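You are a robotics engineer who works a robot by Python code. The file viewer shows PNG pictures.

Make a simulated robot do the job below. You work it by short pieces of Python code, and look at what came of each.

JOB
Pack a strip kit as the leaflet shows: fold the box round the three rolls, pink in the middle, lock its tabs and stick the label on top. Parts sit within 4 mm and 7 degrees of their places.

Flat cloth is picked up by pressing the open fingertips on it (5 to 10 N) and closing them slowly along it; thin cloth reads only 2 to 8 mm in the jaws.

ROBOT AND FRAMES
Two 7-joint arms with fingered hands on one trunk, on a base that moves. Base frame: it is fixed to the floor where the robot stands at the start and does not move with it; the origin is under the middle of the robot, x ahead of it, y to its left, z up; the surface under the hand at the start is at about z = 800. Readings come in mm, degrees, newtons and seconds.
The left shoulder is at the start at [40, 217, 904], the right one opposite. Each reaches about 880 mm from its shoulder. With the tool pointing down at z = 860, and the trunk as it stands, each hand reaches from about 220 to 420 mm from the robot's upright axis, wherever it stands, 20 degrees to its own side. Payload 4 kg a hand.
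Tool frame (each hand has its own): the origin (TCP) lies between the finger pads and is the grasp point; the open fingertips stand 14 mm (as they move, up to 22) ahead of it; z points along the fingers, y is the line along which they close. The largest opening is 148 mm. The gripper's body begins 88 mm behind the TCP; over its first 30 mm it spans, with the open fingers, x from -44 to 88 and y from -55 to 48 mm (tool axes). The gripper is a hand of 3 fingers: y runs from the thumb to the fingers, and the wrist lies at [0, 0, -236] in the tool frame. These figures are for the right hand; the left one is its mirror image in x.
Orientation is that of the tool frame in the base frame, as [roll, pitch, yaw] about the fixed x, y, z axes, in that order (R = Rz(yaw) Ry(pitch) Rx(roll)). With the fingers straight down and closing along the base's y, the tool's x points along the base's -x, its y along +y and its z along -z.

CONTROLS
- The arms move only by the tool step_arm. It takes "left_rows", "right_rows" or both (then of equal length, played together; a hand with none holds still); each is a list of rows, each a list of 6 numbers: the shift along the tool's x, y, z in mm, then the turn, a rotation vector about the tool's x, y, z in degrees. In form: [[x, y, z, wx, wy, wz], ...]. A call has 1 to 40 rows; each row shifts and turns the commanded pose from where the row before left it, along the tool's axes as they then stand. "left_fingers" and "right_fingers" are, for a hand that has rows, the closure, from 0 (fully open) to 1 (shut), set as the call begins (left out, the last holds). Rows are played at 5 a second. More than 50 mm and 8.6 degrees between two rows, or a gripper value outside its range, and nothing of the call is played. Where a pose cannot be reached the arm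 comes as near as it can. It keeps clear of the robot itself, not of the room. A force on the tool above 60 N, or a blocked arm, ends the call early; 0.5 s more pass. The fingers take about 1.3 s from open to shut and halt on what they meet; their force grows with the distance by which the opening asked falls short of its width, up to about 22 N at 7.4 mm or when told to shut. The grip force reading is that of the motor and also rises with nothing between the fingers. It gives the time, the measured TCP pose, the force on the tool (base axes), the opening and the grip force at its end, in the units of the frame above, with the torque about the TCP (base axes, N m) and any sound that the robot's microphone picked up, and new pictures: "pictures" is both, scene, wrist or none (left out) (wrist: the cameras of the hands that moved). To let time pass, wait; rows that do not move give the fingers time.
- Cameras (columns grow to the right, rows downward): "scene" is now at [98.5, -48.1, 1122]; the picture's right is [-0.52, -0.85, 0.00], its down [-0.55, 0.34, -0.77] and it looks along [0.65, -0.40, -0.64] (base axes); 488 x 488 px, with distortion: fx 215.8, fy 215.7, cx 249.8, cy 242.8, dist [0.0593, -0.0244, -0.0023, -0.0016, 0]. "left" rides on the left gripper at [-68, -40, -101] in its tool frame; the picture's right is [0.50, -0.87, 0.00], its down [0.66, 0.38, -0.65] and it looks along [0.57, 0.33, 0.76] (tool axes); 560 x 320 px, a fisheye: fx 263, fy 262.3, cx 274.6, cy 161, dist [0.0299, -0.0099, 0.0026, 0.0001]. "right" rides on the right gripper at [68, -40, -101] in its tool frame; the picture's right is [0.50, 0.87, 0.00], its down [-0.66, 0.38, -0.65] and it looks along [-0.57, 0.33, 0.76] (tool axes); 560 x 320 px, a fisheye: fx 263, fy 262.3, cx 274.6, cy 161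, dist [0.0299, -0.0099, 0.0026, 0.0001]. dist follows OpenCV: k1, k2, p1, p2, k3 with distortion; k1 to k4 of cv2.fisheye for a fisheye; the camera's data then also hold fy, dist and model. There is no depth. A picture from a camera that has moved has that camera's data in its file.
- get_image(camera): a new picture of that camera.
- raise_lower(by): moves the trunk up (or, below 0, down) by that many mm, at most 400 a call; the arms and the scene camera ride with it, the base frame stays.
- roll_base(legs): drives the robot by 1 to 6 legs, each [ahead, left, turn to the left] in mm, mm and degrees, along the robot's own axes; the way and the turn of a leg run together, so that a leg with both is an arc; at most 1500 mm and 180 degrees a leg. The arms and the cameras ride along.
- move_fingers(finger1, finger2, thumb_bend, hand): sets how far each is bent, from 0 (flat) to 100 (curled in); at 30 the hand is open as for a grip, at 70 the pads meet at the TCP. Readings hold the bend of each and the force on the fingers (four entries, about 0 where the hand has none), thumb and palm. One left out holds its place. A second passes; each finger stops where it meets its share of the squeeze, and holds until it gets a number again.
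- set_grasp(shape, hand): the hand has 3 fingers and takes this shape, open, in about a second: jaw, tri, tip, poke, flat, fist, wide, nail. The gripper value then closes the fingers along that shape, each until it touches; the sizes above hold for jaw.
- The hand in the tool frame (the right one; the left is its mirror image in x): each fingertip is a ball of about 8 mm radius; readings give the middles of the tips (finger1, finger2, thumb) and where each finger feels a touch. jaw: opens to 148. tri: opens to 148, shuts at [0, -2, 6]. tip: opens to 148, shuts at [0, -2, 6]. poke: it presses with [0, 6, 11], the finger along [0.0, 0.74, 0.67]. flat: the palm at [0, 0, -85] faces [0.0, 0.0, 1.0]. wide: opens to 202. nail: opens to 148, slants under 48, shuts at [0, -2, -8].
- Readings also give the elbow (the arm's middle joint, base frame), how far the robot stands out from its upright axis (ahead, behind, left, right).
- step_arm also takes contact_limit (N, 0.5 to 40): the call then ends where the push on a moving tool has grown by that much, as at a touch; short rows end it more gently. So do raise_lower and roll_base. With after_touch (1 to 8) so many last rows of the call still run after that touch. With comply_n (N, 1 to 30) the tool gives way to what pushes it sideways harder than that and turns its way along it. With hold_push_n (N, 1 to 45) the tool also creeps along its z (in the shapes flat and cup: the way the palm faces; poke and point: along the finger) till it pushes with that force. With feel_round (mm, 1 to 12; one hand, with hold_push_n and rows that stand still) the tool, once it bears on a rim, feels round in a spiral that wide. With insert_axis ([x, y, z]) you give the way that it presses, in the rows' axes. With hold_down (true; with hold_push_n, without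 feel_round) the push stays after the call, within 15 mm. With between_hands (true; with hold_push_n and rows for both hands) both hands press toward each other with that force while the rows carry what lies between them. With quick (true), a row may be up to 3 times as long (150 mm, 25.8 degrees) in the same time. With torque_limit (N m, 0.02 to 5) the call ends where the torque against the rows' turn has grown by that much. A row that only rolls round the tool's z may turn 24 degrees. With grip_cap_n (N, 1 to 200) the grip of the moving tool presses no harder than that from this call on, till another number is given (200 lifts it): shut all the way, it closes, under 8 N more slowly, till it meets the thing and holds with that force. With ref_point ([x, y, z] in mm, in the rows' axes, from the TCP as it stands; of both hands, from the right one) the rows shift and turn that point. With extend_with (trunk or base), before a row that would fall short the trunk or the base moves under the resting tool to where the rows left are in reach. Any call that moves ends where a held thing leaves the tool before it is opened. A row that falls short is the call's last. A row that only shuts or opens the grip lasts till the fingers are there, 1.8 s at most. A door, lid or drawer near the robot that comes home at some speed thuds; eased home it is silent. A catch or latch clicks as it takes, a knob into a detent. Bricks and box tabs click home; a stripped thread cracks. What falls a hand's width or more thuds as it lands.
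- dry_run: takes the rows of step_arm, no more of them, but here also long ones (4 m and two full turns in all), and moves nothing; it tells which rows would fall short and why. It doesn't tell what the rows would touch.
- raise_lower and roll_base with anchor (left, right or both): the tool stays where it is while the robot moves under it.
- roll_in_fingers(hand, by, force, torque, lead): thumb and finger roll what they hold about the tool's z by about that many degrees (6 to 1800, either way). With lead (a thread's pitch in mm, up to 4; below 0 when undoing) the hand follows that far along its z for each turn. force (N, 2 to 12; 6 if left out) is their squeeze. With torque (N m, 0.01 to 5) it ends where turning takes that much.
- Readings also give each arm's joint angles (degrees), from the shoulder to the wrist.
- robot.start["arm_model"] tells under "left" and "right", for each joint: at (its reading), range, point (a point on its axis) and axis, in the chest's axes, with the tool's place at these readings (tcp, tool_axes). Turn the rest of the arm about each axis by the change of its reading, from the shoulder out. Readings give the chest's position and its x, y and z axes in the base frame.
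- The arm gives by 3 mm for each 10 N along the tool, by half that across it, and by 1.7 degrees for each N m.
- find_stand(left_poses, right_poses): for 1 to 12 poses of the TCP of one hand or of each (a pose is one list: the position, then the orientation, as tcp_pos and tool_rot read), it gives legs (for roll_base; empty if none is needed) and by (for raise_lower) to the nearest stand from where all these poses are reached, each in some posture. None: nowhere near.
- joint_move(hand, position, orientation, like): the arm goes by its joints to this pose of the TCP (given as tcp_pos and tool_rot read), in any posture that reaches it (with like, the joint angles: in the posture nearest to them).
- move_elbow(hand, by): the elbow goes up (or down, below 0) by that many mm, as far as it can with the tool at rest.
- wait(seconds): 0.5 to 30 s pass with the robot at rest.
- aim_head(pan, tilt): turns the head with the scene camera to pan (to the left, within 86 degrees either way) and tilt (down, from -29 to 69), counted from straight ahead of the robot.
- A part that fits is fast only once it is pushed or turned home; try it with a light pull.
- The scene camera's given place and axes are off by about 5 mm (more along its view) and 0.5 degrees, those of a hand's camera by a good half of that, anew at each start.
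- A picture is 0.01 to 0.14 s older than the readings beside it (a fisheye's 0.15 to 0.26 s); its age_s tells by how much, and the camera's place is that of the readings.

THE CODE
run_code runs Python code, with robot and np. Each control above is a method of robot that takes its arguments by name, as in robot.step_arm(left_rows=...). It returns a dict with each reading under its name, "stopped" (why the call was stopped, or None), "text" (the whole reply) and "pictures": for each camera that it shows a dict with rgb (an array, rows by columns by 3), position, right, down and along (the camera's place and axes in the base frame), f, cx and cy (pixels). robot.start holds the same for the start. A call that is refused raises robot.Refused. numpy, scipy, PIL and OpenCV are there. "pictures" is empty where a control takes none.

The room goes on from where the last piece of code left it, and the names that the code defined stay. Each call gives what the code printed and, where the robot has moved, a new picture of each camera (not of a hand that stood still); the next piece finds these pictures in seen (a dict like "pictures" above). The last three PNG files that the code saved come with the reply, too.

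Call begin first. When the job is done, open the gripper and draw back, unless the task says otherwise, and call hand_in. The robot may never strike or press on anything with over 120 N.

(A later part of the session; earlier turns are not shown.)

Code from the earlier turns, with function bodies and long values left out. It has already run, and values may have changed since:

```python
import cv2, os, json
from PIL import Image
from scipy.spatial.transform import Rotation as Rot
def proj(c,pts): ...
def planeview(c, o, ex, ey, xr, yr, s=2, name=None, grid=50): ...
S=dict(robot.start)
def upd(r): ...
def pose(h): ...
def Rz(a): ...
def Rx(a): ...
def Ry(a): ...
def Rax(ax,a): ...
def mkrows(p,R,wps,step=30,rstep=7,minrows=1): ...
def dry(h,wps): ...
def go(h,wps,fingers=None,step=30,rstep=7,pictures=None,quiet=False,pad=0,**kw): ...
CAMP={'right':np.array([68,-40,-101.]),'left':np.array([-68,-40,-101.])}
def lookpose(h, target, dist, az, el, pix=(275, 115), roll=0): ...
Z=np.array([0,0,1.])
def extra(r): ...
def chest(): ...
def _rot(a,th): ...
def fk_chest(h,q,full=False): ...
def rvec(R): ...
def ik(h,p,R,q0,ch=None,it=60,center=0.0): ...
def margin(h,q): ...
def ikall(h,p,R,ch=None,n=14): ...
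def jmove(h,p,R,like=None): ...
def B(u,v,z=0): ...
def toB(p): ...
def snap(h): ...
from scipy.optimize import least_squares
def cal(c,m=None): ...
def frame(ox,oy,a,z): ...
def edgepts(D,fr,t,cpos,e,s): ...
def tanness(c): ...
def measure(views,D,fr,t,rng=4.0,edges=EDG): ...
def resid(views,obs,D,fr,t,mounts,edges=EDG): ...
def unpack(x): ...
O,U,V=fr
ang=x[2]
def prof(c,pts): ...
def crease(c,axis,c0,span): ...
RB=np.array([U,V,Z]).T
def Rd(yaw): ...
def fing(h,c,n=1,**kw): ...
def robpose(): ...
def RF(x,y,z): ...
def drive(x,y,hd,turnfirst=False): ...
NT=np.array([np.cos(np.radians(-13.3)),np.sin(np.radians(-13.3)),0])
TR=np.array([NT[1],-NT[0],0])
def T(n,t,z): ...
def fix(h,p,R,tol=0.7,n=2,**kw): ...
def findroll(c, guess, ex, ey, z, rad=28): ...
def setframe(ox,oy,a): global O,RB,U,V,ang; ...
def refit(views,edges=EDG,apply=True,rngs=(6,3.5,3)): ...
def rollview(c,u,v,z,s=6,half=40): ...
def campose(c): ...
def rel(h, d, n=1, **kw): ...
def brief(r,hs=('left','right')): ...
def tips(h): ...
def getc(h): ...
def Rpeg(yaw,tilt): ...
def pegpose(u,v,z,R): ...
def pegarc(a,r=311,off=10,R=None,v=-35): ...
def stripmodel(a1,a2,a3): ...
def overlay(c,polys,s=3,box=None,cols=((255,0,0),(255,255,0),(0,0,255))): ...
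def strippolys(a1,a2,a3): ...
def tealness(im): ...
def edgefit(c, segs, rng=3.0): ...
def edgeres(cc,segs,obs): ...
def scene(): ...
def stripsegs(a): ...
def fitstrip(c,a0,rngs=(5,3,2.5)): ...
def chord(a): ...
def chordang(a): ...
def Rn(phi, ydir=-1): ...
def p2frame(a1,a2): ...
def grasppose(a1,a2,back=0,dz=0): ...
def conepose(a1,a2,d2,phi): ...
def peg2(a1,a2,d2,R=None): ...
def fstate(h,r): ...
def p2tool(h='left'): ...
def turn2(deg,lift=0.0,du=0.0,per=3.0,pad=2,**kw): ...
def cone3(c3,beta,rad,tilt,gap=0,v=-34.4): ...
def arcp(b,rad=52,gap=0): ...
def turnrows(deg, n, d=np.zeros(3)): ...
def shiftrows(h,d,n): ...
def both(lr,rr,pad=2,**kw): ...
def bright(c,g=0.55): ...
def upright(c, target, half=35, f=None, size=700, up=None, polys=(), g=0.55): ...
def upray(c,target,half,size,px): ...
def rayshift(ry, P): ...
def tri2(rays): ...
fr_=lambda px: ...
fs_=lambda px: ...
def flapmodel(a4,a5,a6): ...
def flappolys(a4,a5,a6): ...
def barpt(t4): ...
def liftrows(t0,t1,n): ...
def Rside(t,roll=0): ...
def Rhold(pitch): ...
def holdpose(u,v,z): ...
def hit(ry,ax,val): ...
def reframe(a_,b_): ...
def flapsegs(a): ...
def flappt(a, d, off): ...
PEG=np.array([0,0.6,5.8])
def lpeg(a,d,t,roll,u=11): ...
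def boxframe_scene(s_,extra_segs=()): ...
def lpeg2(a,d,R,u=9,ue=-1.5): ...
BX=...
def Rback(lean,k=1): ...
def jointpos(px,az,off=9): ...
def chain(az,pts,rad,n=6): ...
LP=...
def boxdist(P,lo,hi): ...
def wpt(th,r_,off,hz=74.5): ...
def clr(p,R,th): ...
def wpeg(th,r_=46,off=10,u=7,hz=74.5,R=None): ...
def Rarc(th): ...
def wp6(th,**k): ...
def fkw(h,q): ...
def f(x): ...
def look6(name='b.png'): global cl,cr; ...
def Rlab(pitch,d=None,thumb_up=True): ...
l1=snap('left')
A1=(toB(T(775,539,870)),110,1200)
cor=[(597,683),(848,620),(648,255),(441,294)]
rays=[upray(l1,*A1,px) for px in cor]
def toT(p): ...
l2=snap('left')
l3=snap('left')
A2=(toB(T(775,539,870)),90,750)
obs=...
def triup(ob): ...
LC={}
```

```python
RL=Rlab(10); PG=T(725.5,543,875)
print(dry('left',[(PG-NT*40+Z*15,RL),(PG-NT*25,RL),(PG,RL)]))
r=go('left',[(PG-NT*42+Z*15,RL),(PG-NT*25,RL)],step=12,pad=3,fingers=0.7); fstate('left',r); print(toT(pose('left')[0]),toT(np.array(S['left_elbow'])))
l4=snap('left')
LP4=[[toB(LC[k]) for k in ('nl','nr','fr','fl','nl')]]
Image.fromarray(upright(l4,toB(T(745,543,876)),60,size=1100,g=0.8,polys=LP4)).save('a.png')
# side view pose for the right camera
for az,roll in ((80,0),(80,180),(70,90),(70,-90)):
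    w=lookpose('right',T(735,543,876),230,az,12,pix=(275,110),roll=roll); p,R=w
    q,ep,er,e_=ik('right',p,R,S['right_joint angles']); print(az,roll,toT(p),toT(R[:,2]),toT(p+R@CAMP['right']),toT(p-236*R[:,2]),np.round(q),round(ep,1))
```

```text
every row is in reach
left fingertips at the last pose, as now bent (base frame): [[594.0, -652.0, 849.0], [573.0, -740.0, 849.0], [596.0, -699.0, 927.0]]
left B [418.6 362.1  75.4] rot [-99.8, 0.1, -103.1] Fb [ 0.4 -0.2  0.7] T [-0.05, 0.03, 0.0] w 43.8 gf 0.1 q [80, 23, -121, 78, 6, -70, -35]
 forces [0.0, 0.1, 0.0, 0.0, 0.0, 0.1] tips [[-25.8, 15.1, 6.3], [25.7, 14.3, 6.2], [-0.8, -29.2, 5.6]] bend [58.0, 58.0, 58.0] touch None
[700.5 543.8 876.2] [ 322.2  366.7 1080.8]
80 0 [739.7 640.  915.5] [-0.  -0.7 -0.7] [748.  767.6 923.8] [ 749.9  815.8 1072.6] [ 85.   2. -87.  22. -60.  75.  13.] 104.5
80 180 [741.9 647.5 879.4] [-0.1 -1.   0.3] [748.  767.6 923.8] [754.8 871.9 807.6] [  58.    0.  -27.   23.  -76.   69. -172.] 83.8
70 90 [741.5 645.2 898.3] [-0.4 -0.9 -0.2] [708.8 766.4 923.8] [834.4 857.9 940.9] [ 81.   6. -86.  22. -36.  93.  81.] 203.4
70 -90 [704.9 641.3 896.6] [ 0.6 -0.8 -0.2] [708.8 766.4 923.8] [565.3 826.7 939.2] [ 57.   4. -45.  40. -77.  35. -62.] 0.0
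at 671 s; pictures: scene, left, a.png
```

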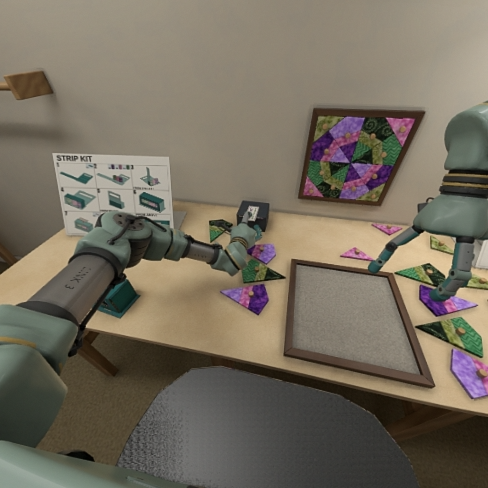

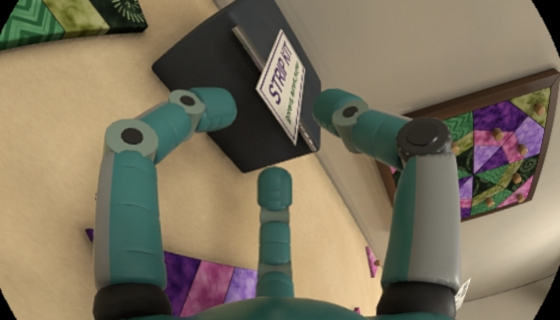

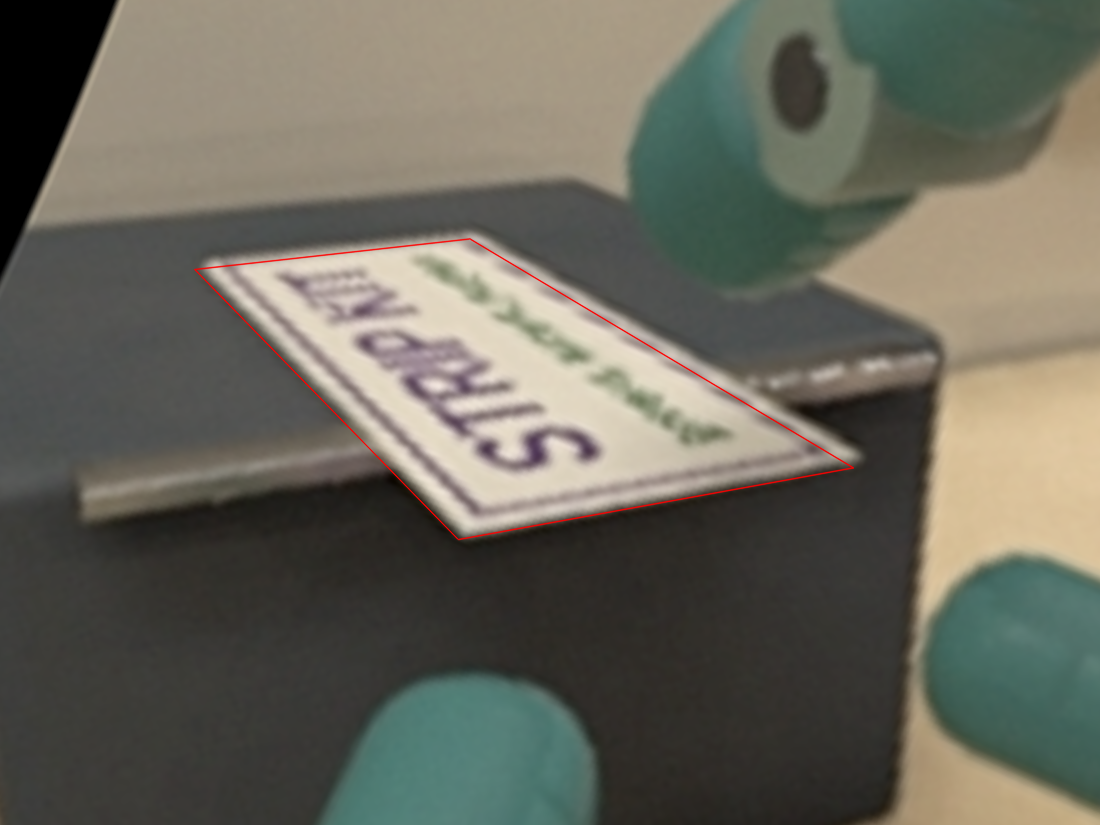

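```python
r=go('left',[(PG-NT*0.5,RL)],step=5,pad=2,contact_limit=3); fstate('left',r); print(toT(pose('left')[0]))
r=fing('left',0.88,4,grip_cap_n=10); fstate('left',r); p,R=pose('left'); print(toT(p+np.array(S['left_fingertips'])@R.T))
l5=snap('left')
Image.fromarray(upright(l5,toB(T(740,543,876)),50,size=1100,g=0.8,polys=LP4)).save('a.png')
```

```text
left B [415.2 387.8  73. ] rot [-99.7, 0.0, -103.6] Fb [ 0.7 -1.6 -0.6] T [-0.02, -0.04, 0.03] w 43.8 gf 0.0 q [80, 20, -121, 71, 4, -63, -35]
 forces [0.0, 0.1, 0.1, 0.0, 0.0, 0.0] tips [[-25.8, 15.1, 6.3], [25.7, 14.3, 6.2], [-0.8, -29.2, 5.6]] bend [58.0, 58.0, 58.0] touch None
[726.4 543.7 873.8]
 forces [0.0, 0.1, 0.0, 0.1, 0.1, 0.1] tips [[-14.6, 8.0, 6.0], [14.8, 8.5, 5.7], [-0.2, -17.7, 6.1]] bend [65.0, 65.0, 66.0] touch None
[[731.2 529.  865.2]
 [730.6 558.4 864.8]
 [735.5 543.4 890.5]]
at 675 s; pictures: scene, left, a.png
```

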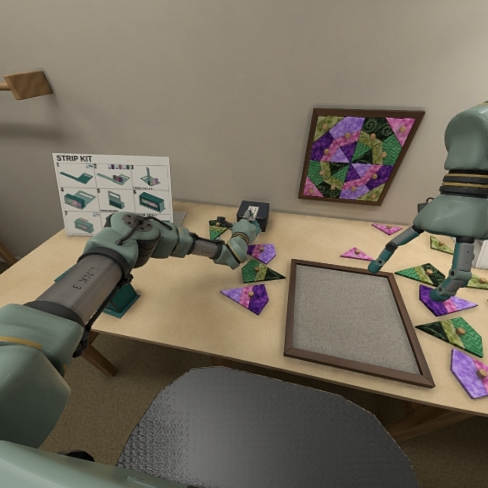

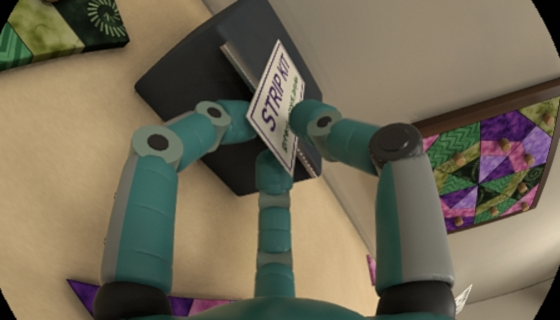

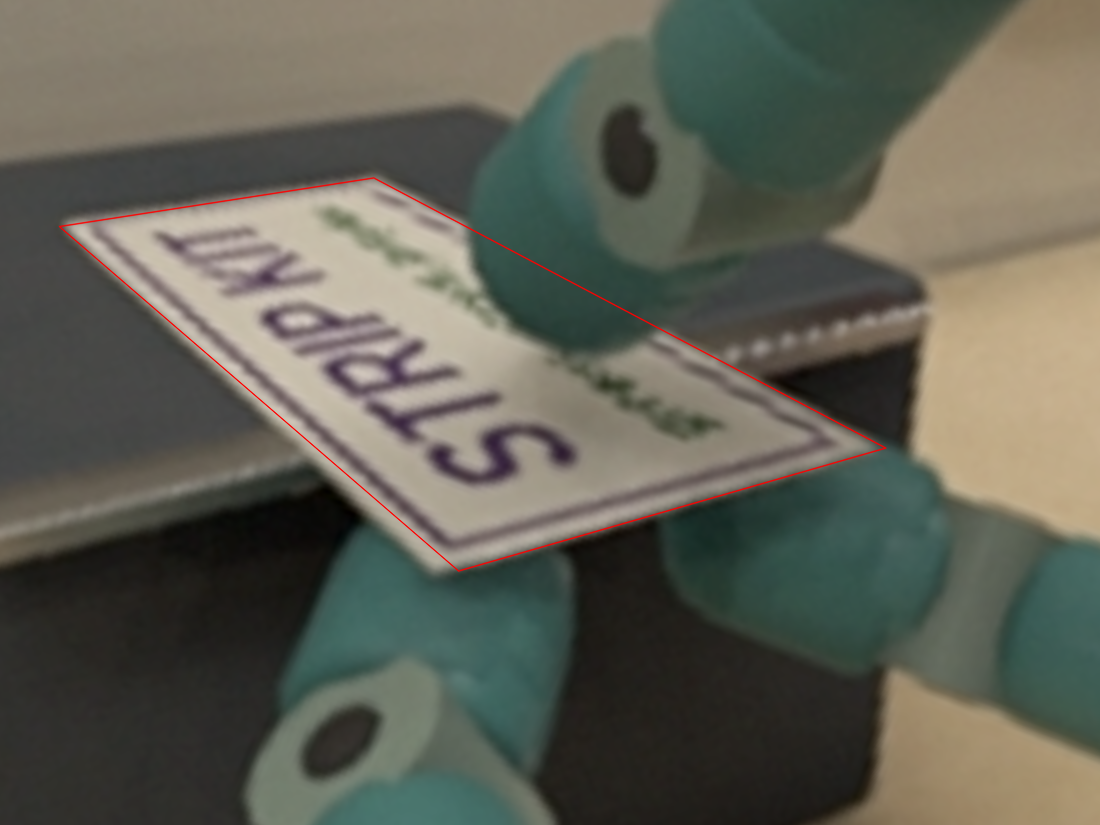

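```python
r=fing('left',1.0,8,grip_cap_n=10); brief(r,('left',)); fstate('left',r); p,R=pose('left'); print(toT(p+np.array(S['left_fingertips'])@R.T))
l6=snap('left')
Image.fromarray(upright(l6,toB(T(740,543,876)),50,size=1100,g=0.8,polys=LP4)).save('a.png')
```

```text
left B [415.1 387.9  73.3] rot [-99.7, 0.0, -103.7] Fb [-0.5 -0.5  1.3] T [-0.01, -0.05, 0.0] w 0.0 gf 10.1 q [80, 20, -121, 71, 4, -63, -35]
 forces [0.0, 0.0, 0.0, 0.0, 11.2, 0.1] tips [[-5.5, 3.9, 5.5], [5.7, 4.1, 4.9], [0.3, -6.9, 5.8]] bend [71.0, 70.0, 70.0] touch [None, None, [-0.2, -2.2, 7.2]]
[[731.3 538.1 869.3]
 [730.6 549.3 869.2]
 [733.4 543.9 879.9]]
at 677 s; pictures: scene, left, a.png
```

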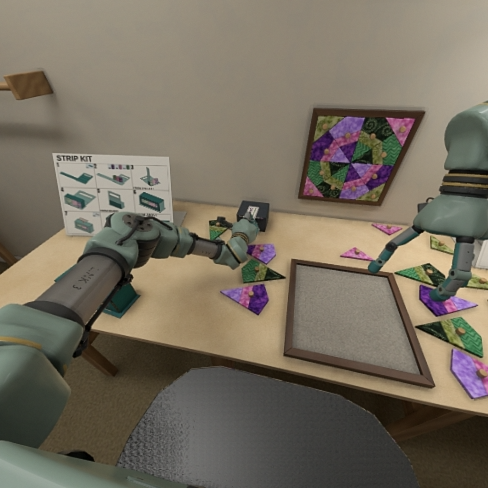

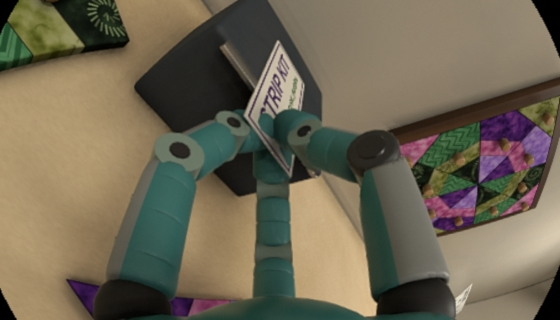

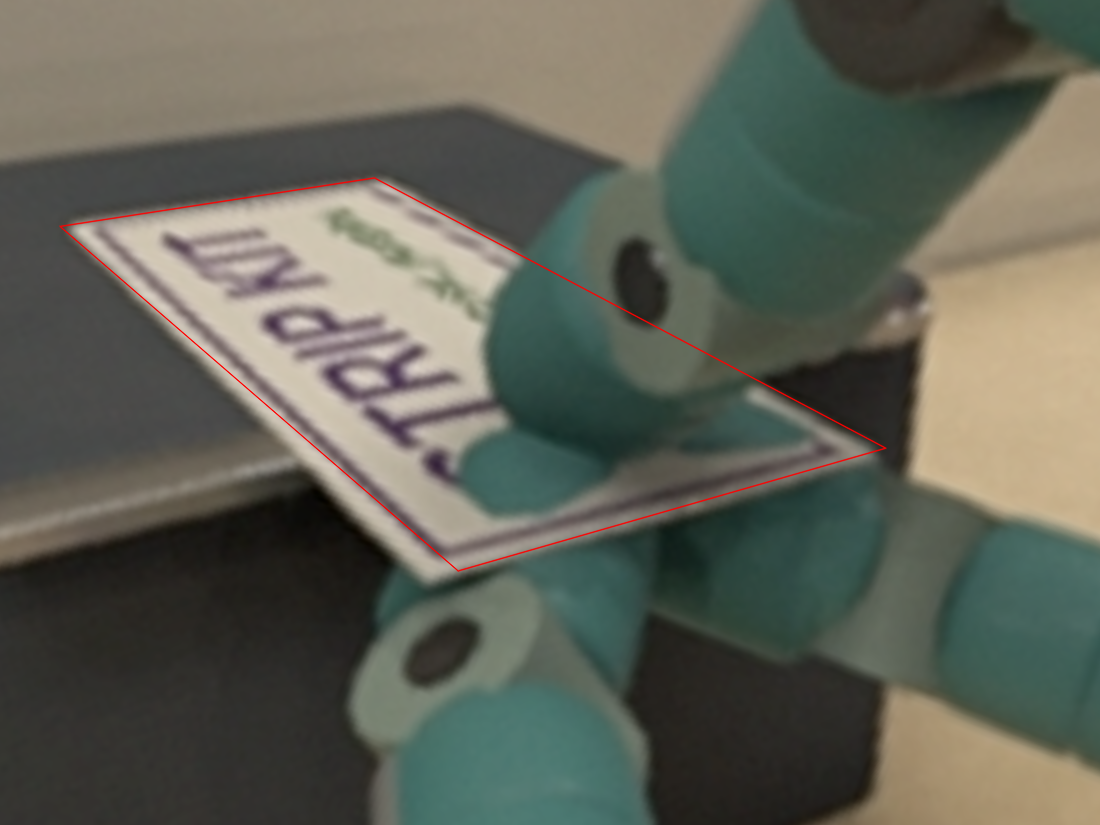

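```python
for i in range(2):
    r=rel('left',Z*3,3,pad=2); print(toT(pose('left')[0]),toT(np.array(S['left_wrist_force'])),S['left_torque'],extra(r)); fstate('left',r)
l6=snap('left')
Image.fromarray(upright(l6,toB(T(745,543,880)),60,size=1100,g=0.8,polys=LP4)).save('a.png')
```

```text
[726.2 542.  877. ] [-0.   0.3 -0.4] [0.02, 0.05, -0.04] []
 forces [0.0, 0.1, 0.0, 0.1, 11.0, 0.1] tips [[-5.5, 3.9, 5.5], [5.7, 4.1, 4.9], [0.3, -6.9, 5.8]] bend [71.0, 70.0, 70.0] touch [None, None, [0.0, -1.6, 6.4]]
[725.1 542.4 880.8] [ 0.3 -0.1  0.2] [0.02, 0.0, 0.02] []
 forces [0.0, 0.1, 0.0, 0.1, 10.6, 0.0] tips [[-5.5, 3.9, 5.5], [5.7, 4.1, 4.9], [0.3, -6.9, 5.8]] bend [71.0, 70.0, 70.0] touch [None, None, [0.0, -1.9, 6.0]]
at 680 s; pictures: scene, left, a.png
```

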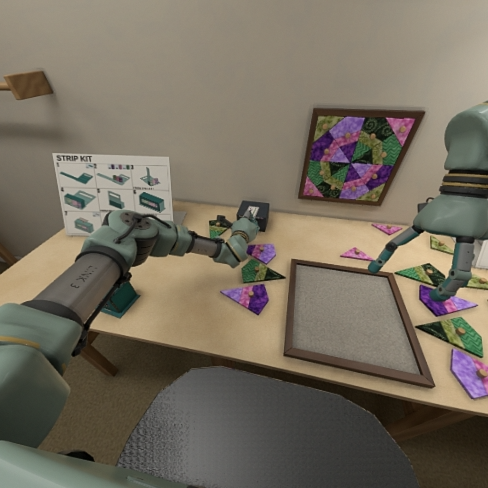

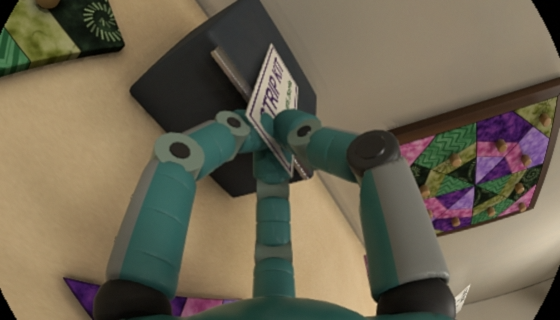

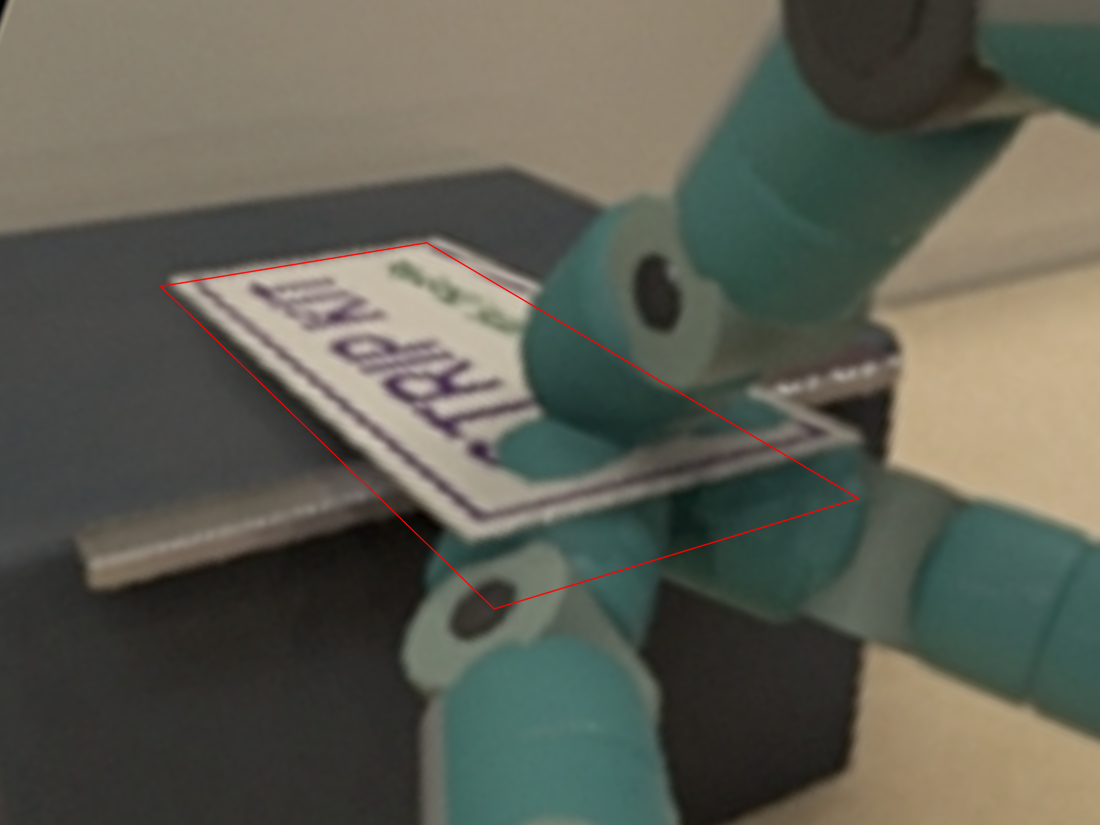

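```python
for i in range(2):
    r=rel('left',Z*9,5,pad=2); print(toT(pose('left')[0]),toT(np.array(S['left_wrist_force'])),S['left_torque'],extra(r)); fstate('left',r)
l7=snap('left')
Image.fromarray(upright(l7,toB(T(750,543,890)),65,size=1100,g=0.8,polys=LP4)).save('a.png')
```

```text
[724.7 542.5 888.4] [ 0.3 -0.8  0.1] [0.03, 0.01, 0.03] []
 forces [0.0, 0.1, 0.0, 0.0, 10.1, 0.0] tips [[-5.5, 3.9, 5.5], [5.7, 4.1, 4.9], [0.3, -6.9, 5.8]] bend [71.0, 71.0, 70.0] touch [None, None, [0.2, -2.0, 6.3]]
[726.8 542.8 898.8] [-0.6  0.5  0.9] [-0.01, 0.01, 0.02] []
 forces [0.1, 0.0, 0.0, 0.1, 10.2, 0.0] tips [[-5.5, 3.9, 5.5], [5.7, 4.1, 4.9], [0.3, -6.9, 5.8]] bend [71.0, 71.0, 70.0] touch [None, None, [0.1, -1.7, 5.5]]
at 683 s; pictures: scene, left, a.png
```

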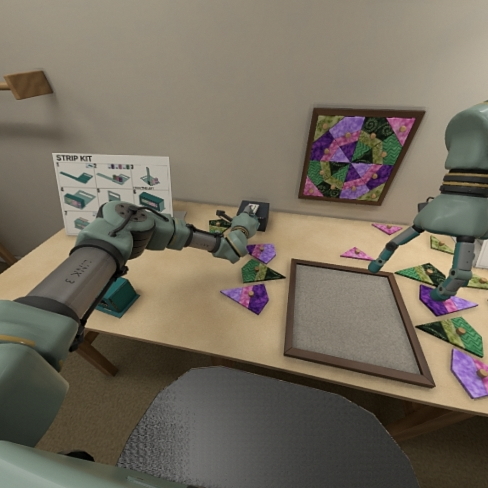

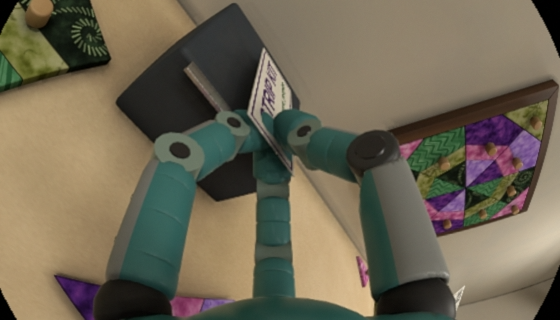

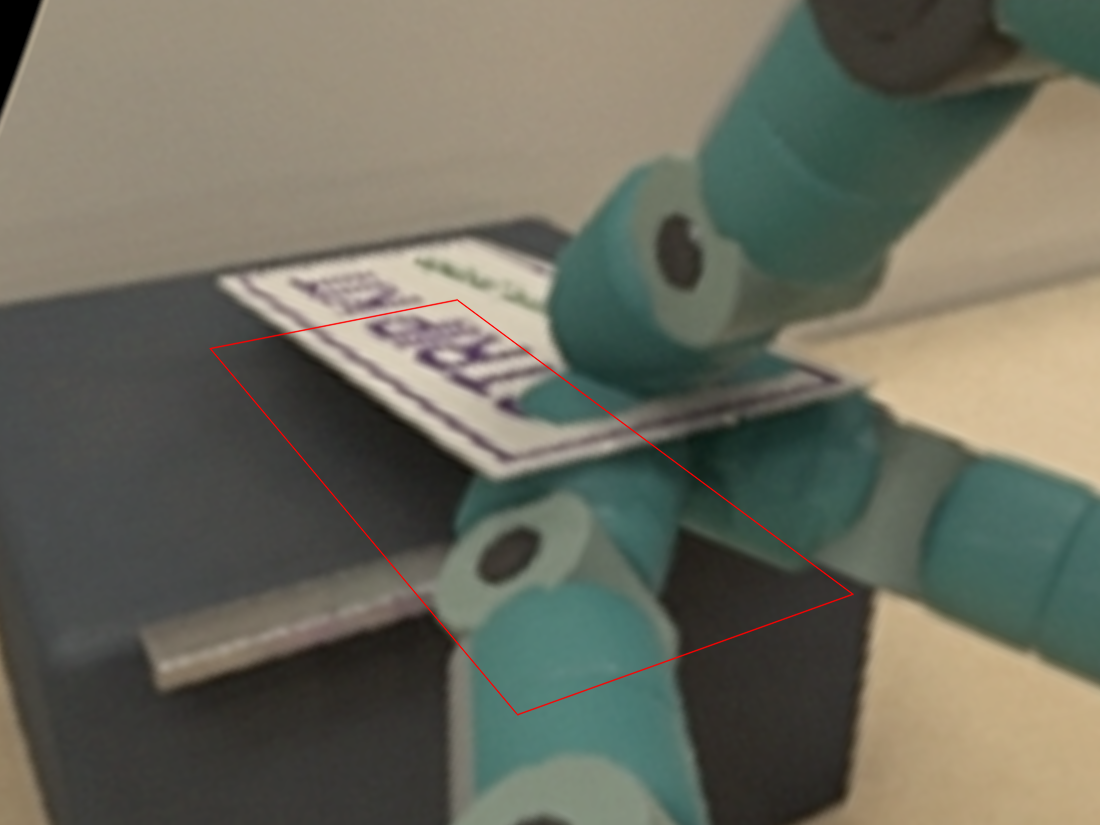

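```python
from scipy.ndimage import gaussian_filter
from scipy.optimize import minimize
LA,LB_=np.meshgrid(np.arange(-56,56.01,0.5),np.arange(27,-27.01,-0.5))
def labimg(c,p,R):
    pts=p+LA[...,None]*R[:,0]+LB_[...,None]*R[:,1]; uv=proj(cal(c),pts).astype(np.float32)
    return cv2.remap(c['rgb'].astype(np.float32),uv[...,0],uv[...,1],cv2.INTER_CUBIC)
Lp0=np.mean([LC[k] for k in('nl','nr','fr','fl')],0); LR0=np.array([NT,-TR,Z]).T
def hp(im):
    g=np.log(np.clip(im[...,1],5,255)); return gaussian_filter(g,1.2)-gaussian_filter(g,6)
INS=(np.abs(LA)<52.5)&(np.abs(LB_)<23.5)
def labfit(views,p,R,tmpl,prior=None,dof=6,mask_teal=True,sig=(3,1.2)):
    x=np.zeros(6)
    def ps(x): return p+R@x[:3],R@Rot.from_rotvec(np.radians(x[3:])).as_matrix()
    for sg in sig:
        ms=[]
        for c in views:
            im=labimg(c,*ps(x)); m=(np.abs(LA)<LHW[0]-0.5)&(np.abs(LB_)<LHW[1]-0.5)
            if mask_teal:
                te=(im[...,1]-im[...,0]>0.2*im[...,1])&(im[...,2]>im[...,0])|(im.sum(-1)<1); te=cv2.morphologyEx(te.astype(np.uint8),cv2.MORPH_OPEN,np.ones((7,7)))&((np.abs(LA)<LHW[0]-3)&(np.abs(LB_)<LHW[1]-3)); m&=~(cv2.dilate(te.astype(np.uint8),np.ones((15,15)))>0)
            ms.append(m)
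        def hp2(im,m):
            g=np.log(np.clip(im[...,1],5,255)); w=m.astype(float); return gaussian_filter(g*w,sg)/(gaussian_filter(w,sg)+1e-6)-gaussian_filter(g*w,10)/(gaussian_filter(w,10)+1e-6)
        ts=[hp2(tmpl,m)[m] for m in ms]; ts=[(t-t.mean())/np.linalg.norm(t-t.mean()) for t in ts]
        def res(x):
            out=[]
            for c,m,t in zip(views,ms,ts):
                a=hp2(labimg(c,*ps(x)),m)[m]; a=a-a.mean(); out.append(a/np.linalg.norm(a)-t)
            if prior is not None: out.append(np.asarray(prior(*ps(x)),float))
            return np.concatenate(out)
        def jac(x):
            return np.array([(res(x+e*0.15)-res(x-e*0.15))/0.3 for e in np.eye(6)]).T
        s=least_squares(res,x,jac=jac,max_nfev=25); x=s.x
    return (*ps(x),1-s.cost/len(views))
LHW=(51.2,21.8)
tm=labimg(l2,Lp0,LR0); ims=[tm]
for c in (l1,l3,l4,l5):
    p_,R_,sc=labfit([c],Lp0,LR0,tm,mask_teal=False) if c is not l5 else labfit([c],Lp0,LR0,tm); print(toT(p_),np.degrees(rvec(LR0.T@R_)).round(1),round(sc,3)); ims.append(labimg(c,p_,R_))
Image.fromarray(np.clip(np.vstack(ims),0,255).astype(np.uint8)).resize((225*3,109*5*3),Image.BICUBIC).save('a.png')
```

```text
[771.4 542.4 874.9] [ 0.1 -0.2  0.2] 0.977
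[770.1 543.2 876. ] [ 0.1 -0.1  0.2] 0.981
[769.9 543.8 876.8] [ 0.  -0.2  0.2] 0.932
[769.7 542.2 876.3] [ 0.1 -0.1 -0.7] 0.953
at 683 s; pictures: a.png
```

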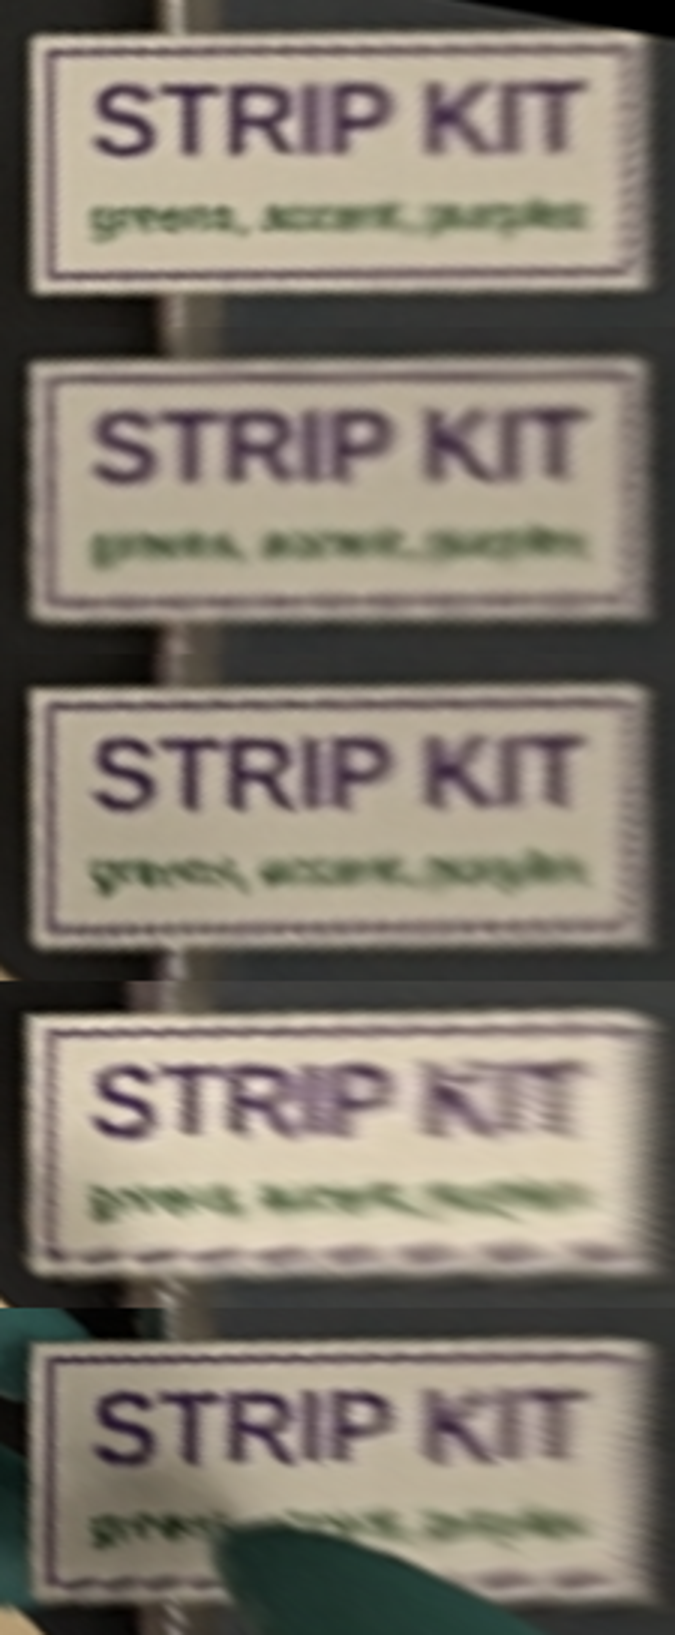

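```python
TMPL=tm
HL=(np.array([0,-2.0,44.5]),np.array([[0,0,1.],[-1,0,0],[0,-1,0]]).T)   # label pose in the left tool
print(np.linalg.det(HL[1]),toT((RL@HL[1]).T))
def inhand(c,show=None):
    global HL
    p,R=c['pose']; p_,R_,sc=labfit([c],p+R@HL[0],R@HL[1],TMPL,sig=(4,2.5,1.5))
    HL=(R.T@(p_-p),R.T@R_); base=np.array([[0,0,1.],[-1,0,0],[0,-1,0]]).T
    pin=HL[1].T@(np.array([0,-2,6.])-HL[0])
    print('label in tool',HL[0].round(1),'rot(roll,pitch down,yaw left)',np.degrees(rvec(base.T@HL[1])).round(1),'pinch in label',pin.round(1),'score',round(sc,3))
    return labimg(c,p_,R_)
i1=inhand(l7)
r=rel('left',Z*35-NT*20,6,pad=2); r=upd(robot.wait(seconds=3)); l8=snap('left'); i2=inhand(l8); fstate('left',r)
Image.fromarray(np.clip(np.vstack([i1,i2]),0,255).astype(np.uint8)).resize((225*3,109*2*3),Image.BICUBIC).save('a.png')
```

```text
1.0 [[ 1.  -0.  -0.2]
 [-0.  -1.   0. ]
 [ 0.2 -0.   1. ]]
label in tool [ 0.4 -3.1 42.9] rot(roll,pitch down,yaw left) [ 0.2 -1.6 -1.1] pinch in label [-37.   -0.3  -0. ] score 0.878
label in tool [-0.4 -3.9 42.6] rot(roll,pitch down,yaw left) [-0.1 -1.6 -1.1] pinch in label [-36.6  -1.1  -0.9] score 0.883
 forces [0.0, 0.1, 0.1, 0.0, 10.1, 0.0] tips [[-5.5, 3.9, 5.5], [5.7, 4.1, 4.9], [0.3, -6.9, 5.8]] bend [71.0, 71.0, 70.0] touch [None, None, [-0.1, -2.2, 6.2]]
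at 689 s; pictures: scene, left, a.png
```

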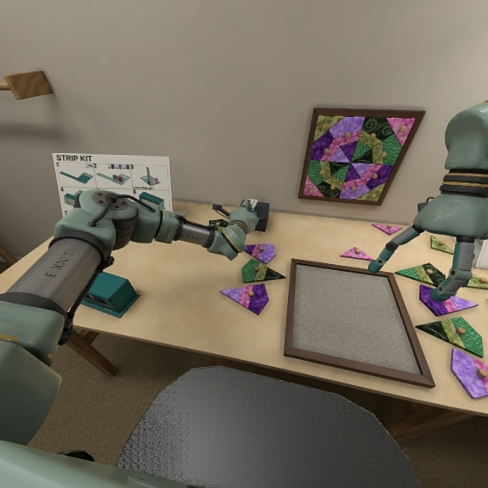

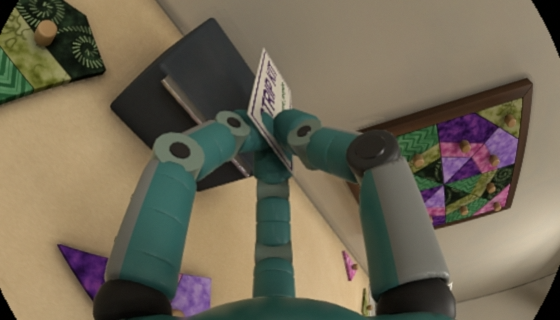

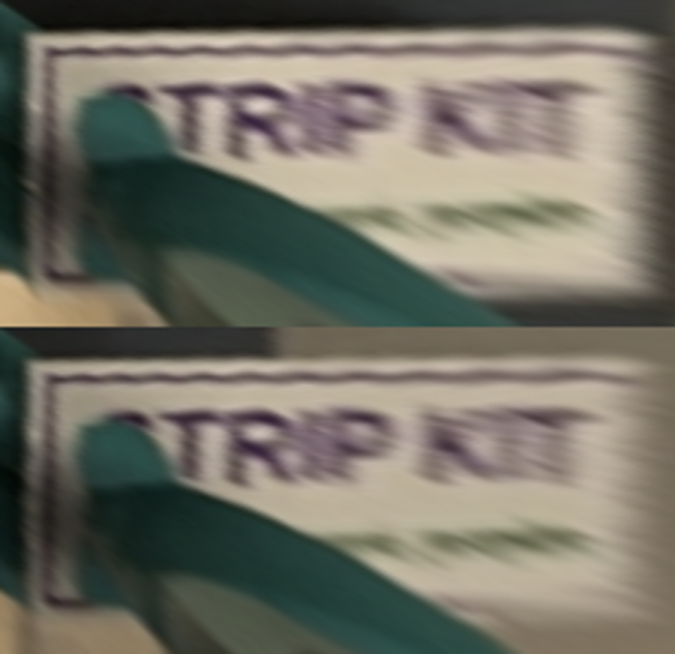

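```python
r=go('left',[(T(640,545,990),Rlab(15))],step=20,pad=0)
Uy=Rz(5)@U
wps=[(T(560,600,1020),Rz(-35)@Rlab(18)),(T(470,660,1030),Rz(-65)@Rlab(18)),(T(400,700,1030),Rlab(18,Uy))]
print(dry('left',wps))
q=S['left_joint angles']; p,R=pose('left')
for w in wps:
    for f_ in (0.33,0.66,1):
        Rm=R@Rot.from_rotvec(rvec(R.T@w[1])*f_).as_matrix(); q,ep,er,el=ik('left',p+(w[0]-p)*f_,Rm,q); print(np.round(q),round(ep,1),toT(el))
    p,R=w
```

```text
left B [428.1 301.8 191.7] rot [-105.2, 0.0, -103.2] Fb [ 0.1  0.3 -0.5] T [-0.06, -0.01, -0.01] w 0.0 gf 9.9 q [96, 32, -118, 106, 29, -82, -44]
every row is in reach
left fingertips at the last pose, as now bent (base frame): [[233.0, -779.0, 1023.0], [221.0, -776.0, 1023.0], [226.0, -781.0, 1033.0]]
[  99.   36. -121.  112.   20.  -69.  -50.] 0.1 [ 295.5  287.9 1192. ]
[ 103.   40. -124.  115.   12.  -55.  -55.] 0.1 [ 278.4  265.5 1205.8]
[ 106.   44. -125.  117.    2.  -39.  -59.] 0.0 [ 262.5  247.9 1216. ]
[ 106.   46. -124.  118.   -6.  -27.  -62.] 0.0 [ 253.5  236.9 1213.1]
[ 104.   48. -121.  118.  -14.  -15.  -65.] 0.0 [ 247.9  229.4 1205.9]
[ 101.   49. -116.  117.  -22.   -3.  -68.] 0.0 [ 246.6  226.  1193.7]
[  97.   49. -110.  115.  -27.   10.  -72.] 0.0 [ 247.9  225.5 1176.1]
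[  93.   48. -104.  112.  -30.   21.  -78.] 0.0 [ 253.7  230.8 1161.7]
[  90.   46. -101.  110.  -32.   32.  -85.] 0.0 [ 263.7  241.9 1152.3]
at 690 s; pictures: scene, left
```

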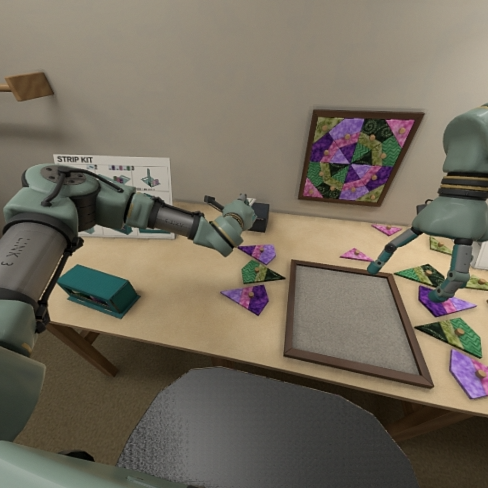

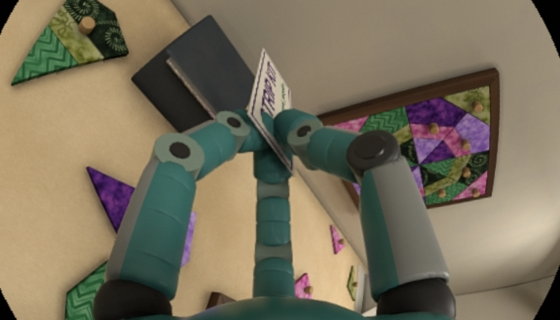

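```python
r=go('left',wps,step=18,rstep=4,pad=1); l8=snap('left'); inhand(l8); print(S['stands out'])
g=T(-55,80,0); r=drive(g[0],g[1],-18); print(toT(np.array([*robpose()[:2],0]))); brief(r)
l8=snap('left'); inhand(l8)
cs=scene(); Image.fromarray(overlay(cs,flappolys(91,89,90)+BX,s=5,box=(220,250,420,400),cols=((255,0,0),))).save('a.png')
```

```text
left B [610.6  83.2 228.5] rot [-107.8, 0.0, 164.5] Fb [ 0.2 -0.8  0.4] T [0.01, 0.03, 0.03] w 0.0 gf 10.3 q [92, 46, -102, 110, -29, 32, -87]
label in tool [ 0.4 -2.7 43.4] rot(roll,pitch down,yaw left) [-0.4 -1.  -1.3] pinch in label [-37.4  -0.5  -0. ] score 0.865
[569.0, 276.0, 527.0, 513.0]
[-72.1 -66.6 -18. ] [-76.1, -67.6, -18.0] None []
[-54.8  81.4   0. ]
left B [ 36.7  11.3 227.7] rot [-107.8, 0.0, 159.9] Fb [-0.7 -0.4 -0.8] T [-0.04, 0.01, 0.02] w 0.0 gf 9.7 q [92, 46, -102, 110, -29, 32, -88]
right B [273.1 -23.6 257.4] rot [167.0, 21.4, -51.8] Fb [0.5 0.1 0.3] T [-0.05, 0.02, -0.02] w 127.8 gf 0.1 q [114, 42, -104, 96, -101, 132, -53]
label in tool [ 0.6 -1.  44.6] rot(roll,pitch down,yaw left) [-0.4 -1.1 -1.2] pinch in label [-38.6  -0.3   1.7] score 0.855
at 701 s; pictures: scene, right, left, a.png
```

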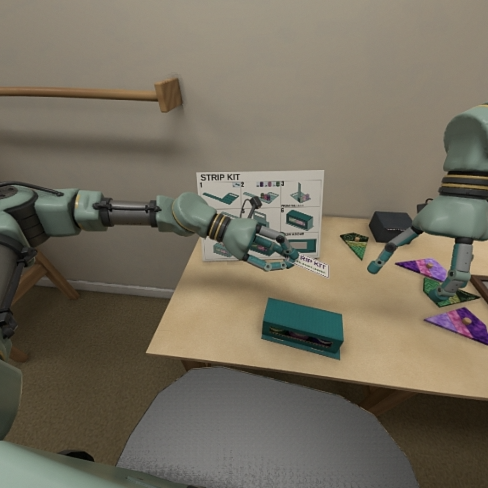

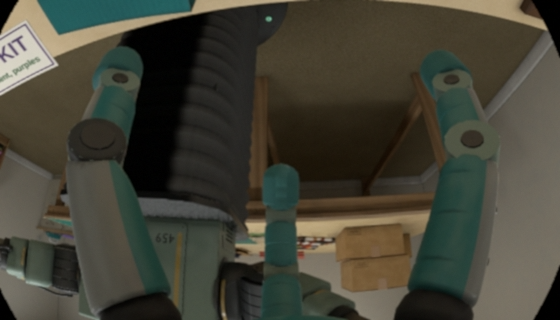

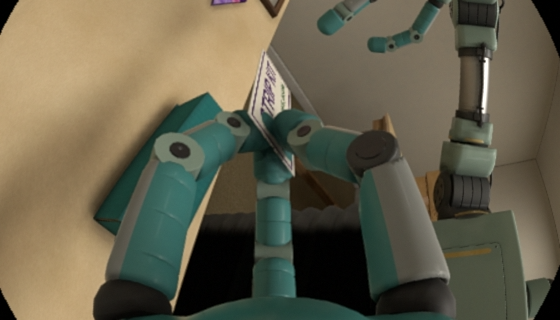

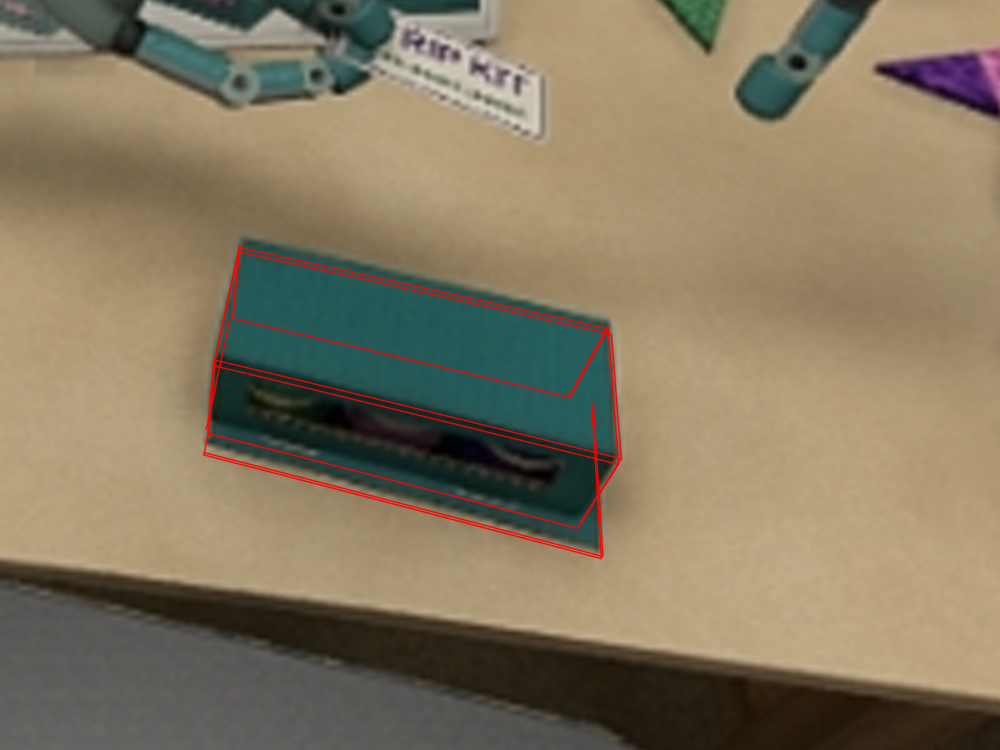

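```python
cc=cal(l8); p,R=l8['pose']
print('finger PIP',jointpos((179,150),150,10),'DIP',jointpos((234,122),150,8),'thumb PIP',jointpos((375,150),270,10),'DIP',jointpos((304,131),270,8))
SH=[(35,-97),(45,-43),(25,-14),(7,5.5)]
LS=np.vstack([chain(a,SH,[13,12,10,8.5]) for a in(30,150,270)]+[LP['palm'],LP['cam']])
OPN=[(35,-97),(70,-55),(82,-22),(82,6)]
RO=np.vstack([chain(a,OPN,[13,12,10,8.5]) for a in(30,150,270)]+[LP['palm'],[[68,-40,-101,22.]]])
def world(A,p,R): return np.c_[p+A[:,:3]@R.T,A[:,3]]
def gap(A,B_): return (np.linalg.norm(A[:,None,:3]-B_[None,:,:3],axis=2)-A[:,None,3]-B_[None,:,3]).min()
def labpose(tilt,far=(143.5,-34.2,76.6),yaw=0):
    d=Rz(yaw)@U; a=np.cos(np.radians(tilt))*d-np.sin(np.radians(tilt))*Z; b=np.cross(Z,d); Rl=np.array([a,b,np.cross(a,b)]).T
    pl=B(*far)-a*51.5; Rt=Rl@HL[1].T; return pl-Rt@HL[0],Rt
HL=(np.array([0.3,-2.8,43.3]),HL[1])
for tilt in (14,17,20):
    w=labpose(tilt); W=world(LS,*w); Pb=toB(W[:,:3]); print(tilt,toB(w[0]),(boxdist(Pb,np.array([-2,-69.5,0]),np.array([186,1.5,76]))-W[:,3]).min().round(1))
Wl=world(LS,*labpose(18,far=(143.5,-34,90)))
for az,el,roll,dist in ((-20,80,0,230),(-20,70,0,230),(-20,80,180,230),(-20,100,0,230),(-20,110,0,220)):
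    w=lookpose('right',B(105,-34,76),dist,az,el,pix=(275,80),roll=roll); p,R=w
    q,ep,er,e_=ik('right',p,R,S['right_joint angles']); print(az,el,roll,toB(p),RB.T@R[:,2],toB(p+R@CAMP['right']),np.round(q),round(ep,1),'gap',round(gap(Wl,world(RO,p,R))))
```

```text
finger PIP (np.float64(38.9), np.float64(-43.4)) DIP (np.float64(23.1), np.float64(-12.7)) thumb PIP (np.float64(41.4), np.float64(-45.4)) DIP (np.float64(19.2), np.float64(-16.9))
14 [ 51.  -34.8  97.7] -0.3
17 [ 52.2 -34.8 102.5] 6.6
20 [ 53.7 -34.8 107.2] 13.5
-20 80 0 [104.1 -20.2 186.2] [ 0.  -0.2 -1. ] [105.3 -73.9 302.5] [ 106.   33.  -97.  109. -104.   98. -172.] 44.3 gap 11
-20 70 0 [104.2 -39.5 186.9] [ 0.  -0.1 -1. ] [ 105.5 -112.7  292.1] [ 118.   26. -111.  116.  -96.   84. -172.] 26.3 gap 27
-20 80 180 [106.2 -84.7 174.8] [-0.   0.5 -0.8] [105.3 -73.9 302.5] [ 107.   14. -100.  144. -145.  117.   34.] 11.6 gap 3
-20 100 0 [103.8  16.7 174.8] [ 0.  -0.5 -0.8] [104.7   5.9 302.5] [  98.   42.  -92.   93.  -98.  103. -172.] 105.9 gap 4
-20 110 0 [103.7  29.6 155.1] [ 0.  -0.7 -0.7] [104.5  41.2 282.7] [  95.   42. -100.   83.  -81.   96. -172.] 103.9 gap 11
at 701 s; pictures: none, as the robot has not moved
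```

```python
for az,el,dist,u_ in ((160,70,230,105),(160,80,250,105),(140,70,230,105),(130,65,220,110),(110,65,220,110),(70,60,220,110)):
    w=lookpose('right',B(u_,-34,76),dist,az,el,pix=(275,80),roll=0); p,R=w
    q,ep,er,e_=ik('right',p,R,S['right_joint angles']); print(az,el,toB(p),RB.T@R[:,2],toB(p+R@CAMP['right']),np.round(q),round(ep,1),'gap',round(gap(Wl,world(RO,p,R))))
for yaw,tilt in ((180,30),(180,15),(160,30),(200,30)):
    R=Rpeg(yaw,tilt); p=B(135,-34,88)-R@PEG
    print(yaw,tilt,[(round(m),np.round(q).tolist()) for m,q,el in ikall('right',p,R)[:3]],toB(p+R@CAMP['right']))
```

```text
160 70 [105.8 -28.5 186.9] [-0.   0.1 -1. ] [104.5  44.7 292.1] [ 103.   26.  -92.  117. -116.  106.   -1.] 0.0 gap 29
160 80 [105.9 -44.4 205.9] [-0.   0.2 -1. ] [104.7   9.4 322.2] [ 107.   25.  -92.  128. -122.  107.   10.] 0.0 gap 28
140 70 [107.6 -29.1 186.9] [ 0.   0.1 -1. ] [131.4  40.1 292.1] [ 102.   25.  -92.  117. -117.  109.   18.] 0.0 gap 54
130 65 [116.1 -24.9 176.9] [-0. -0. -1.] [156.   46.8 275.4] [  99.   28.  -91.  114. -114.  108.   23.] 0.1 gap 54
110 65 [118.9 -27.6 176.9] [-0. -0. -1.] [180.8  26.2 275.4] [  98.   28.  -89.  115. -115.  109.   44.] 0.1 gap 32
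70 60 [129.7 -34.7 175.6] [-0.1 -0.  -1. ] [220.  -33.3 266.5] [  95.   34.  -85.  120. -116.  106.   85.] 0.0 gap 0
180 30 [(20, [68.0, 49.0, -72.0, 124.0, 110.0, -82.0, 7.0]), (20, [64.0, 48.0, -67.0, 124.0, -120.0, 86.0, 138.0]), (3, [-63.0, 143.0, 40.0, 124.0, 113.0, -26.0, -17.0])] [ 223.6 -102.   160.2]
180 15 [(21, [82.0, 41.0, -87.0, 123.0, 113.0, -92.0, 21.0]), (21, [77.0, 40.0, -79.0, 123.0, -126.0, 99.0, 143.0])] [ 201.9 -102.   180.7]
160 30 [(12, [70.0, 50.0, -78.0, 132.0, 94.0, -79.0, 36.0]), (12, [110.0, 43.0, -130.0, 132.0, -123.0, 39.0, -160.0]), (12, [48.0, 42.0, -48.0, 132.0, -144.0, 105.0, 153.0])] [ 195.  -128.2  160.2]
200 30 [(30, [71.0, 45.0, -75.0, 114.0, 124.0, -88.0, -17.0]), (30, [77.0, 46.0, -84.0, 114.0, -102.0, 81.0, 113.0]), (0, [-66.0, 145.0, 43.0, 114.0, 141.0, -40.0, -55.0])] [241.5 -67.6 160.2]
at 701 s; pictures: none, as the robot has not moved
```

```python
o2=B(0,3.5,0); setframe(o2[0],o2[1],ang)
w=labpose(17,far=(143.5,-34.2,92)); wps=[(w[0]+Z*50,w[1]),w]; print(dry('left',wps))
r=go('left',wps,step=15,rstep=4,pad=2)
OBS=lookpose('right',B(108,-34,76),215,130,65,pix=(275,85),roll=0); wps=[(OBS[0]+Z*60+U*40,OBS[1]),OBS]; print(dry('right',wps))
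r=go('right',wps,step=25,pad=3,fingers=0.0)
cr=snap('right'); cl=snap('left')
TOPP=[[(-1.4,1.4,76),(185.7,1.4,76),(185.7,-69.2,76),(-1.4,-69.2,76),(-1.4,1.4,76)]]
def topview(c,z=76,s=6,name=None,extra=()):
    im=planeview(bright(cal(c),0.7),B(0,0,z),U,V,(-20,210),(-95,25),s,grid=0)
    for pl in TOPP+list(extra):
        q=np.array([[(x+20)*s,(25-y)*s] for x,y,*_ in pl]); cv2.polylines(im,[(q*16).astype(np.int32)],False,(255,0,0),1,cv2.LINE_AA,4)
    if name: Image.fromarray(im).save(name)
    return im
topview(cr,name='a.png')
```

```text
every row is in reach
left fingertips at the last pose, as now bent (base frame): [[319.0, -215.0, 912.0], [308.0, -211.0, 912.0], [312.0, -218.0, 922.0]]
left B [ 52.1 -35.5 116.4] rot [-107.9, 0.9, 160.8] Fb [ 0.7  0.1 -0.8] T [0.01, 0.0, -0.01] w 0.0 gf 10.2 q [76, 45, -102, 114, -33, 20, -92]
every row is in reach
right fingertips at the last pose, as now bent (base frame): [[276.0, -348.0, 965.0], [286.0, -251.0, 966.0], [384.0, -257.0, 966.0]]
right B [114.6 -24.  171.4] rot [179.6, 0.8, -79.9] Fb [-0.4  0.4  0.2] T [0.01, 0.0, 0.01] w 146.9 gf 0.1 q [98, 27, -90, 114, -116, 109, 24]
at 707 s; pictures: scene, right, left, a.png
```

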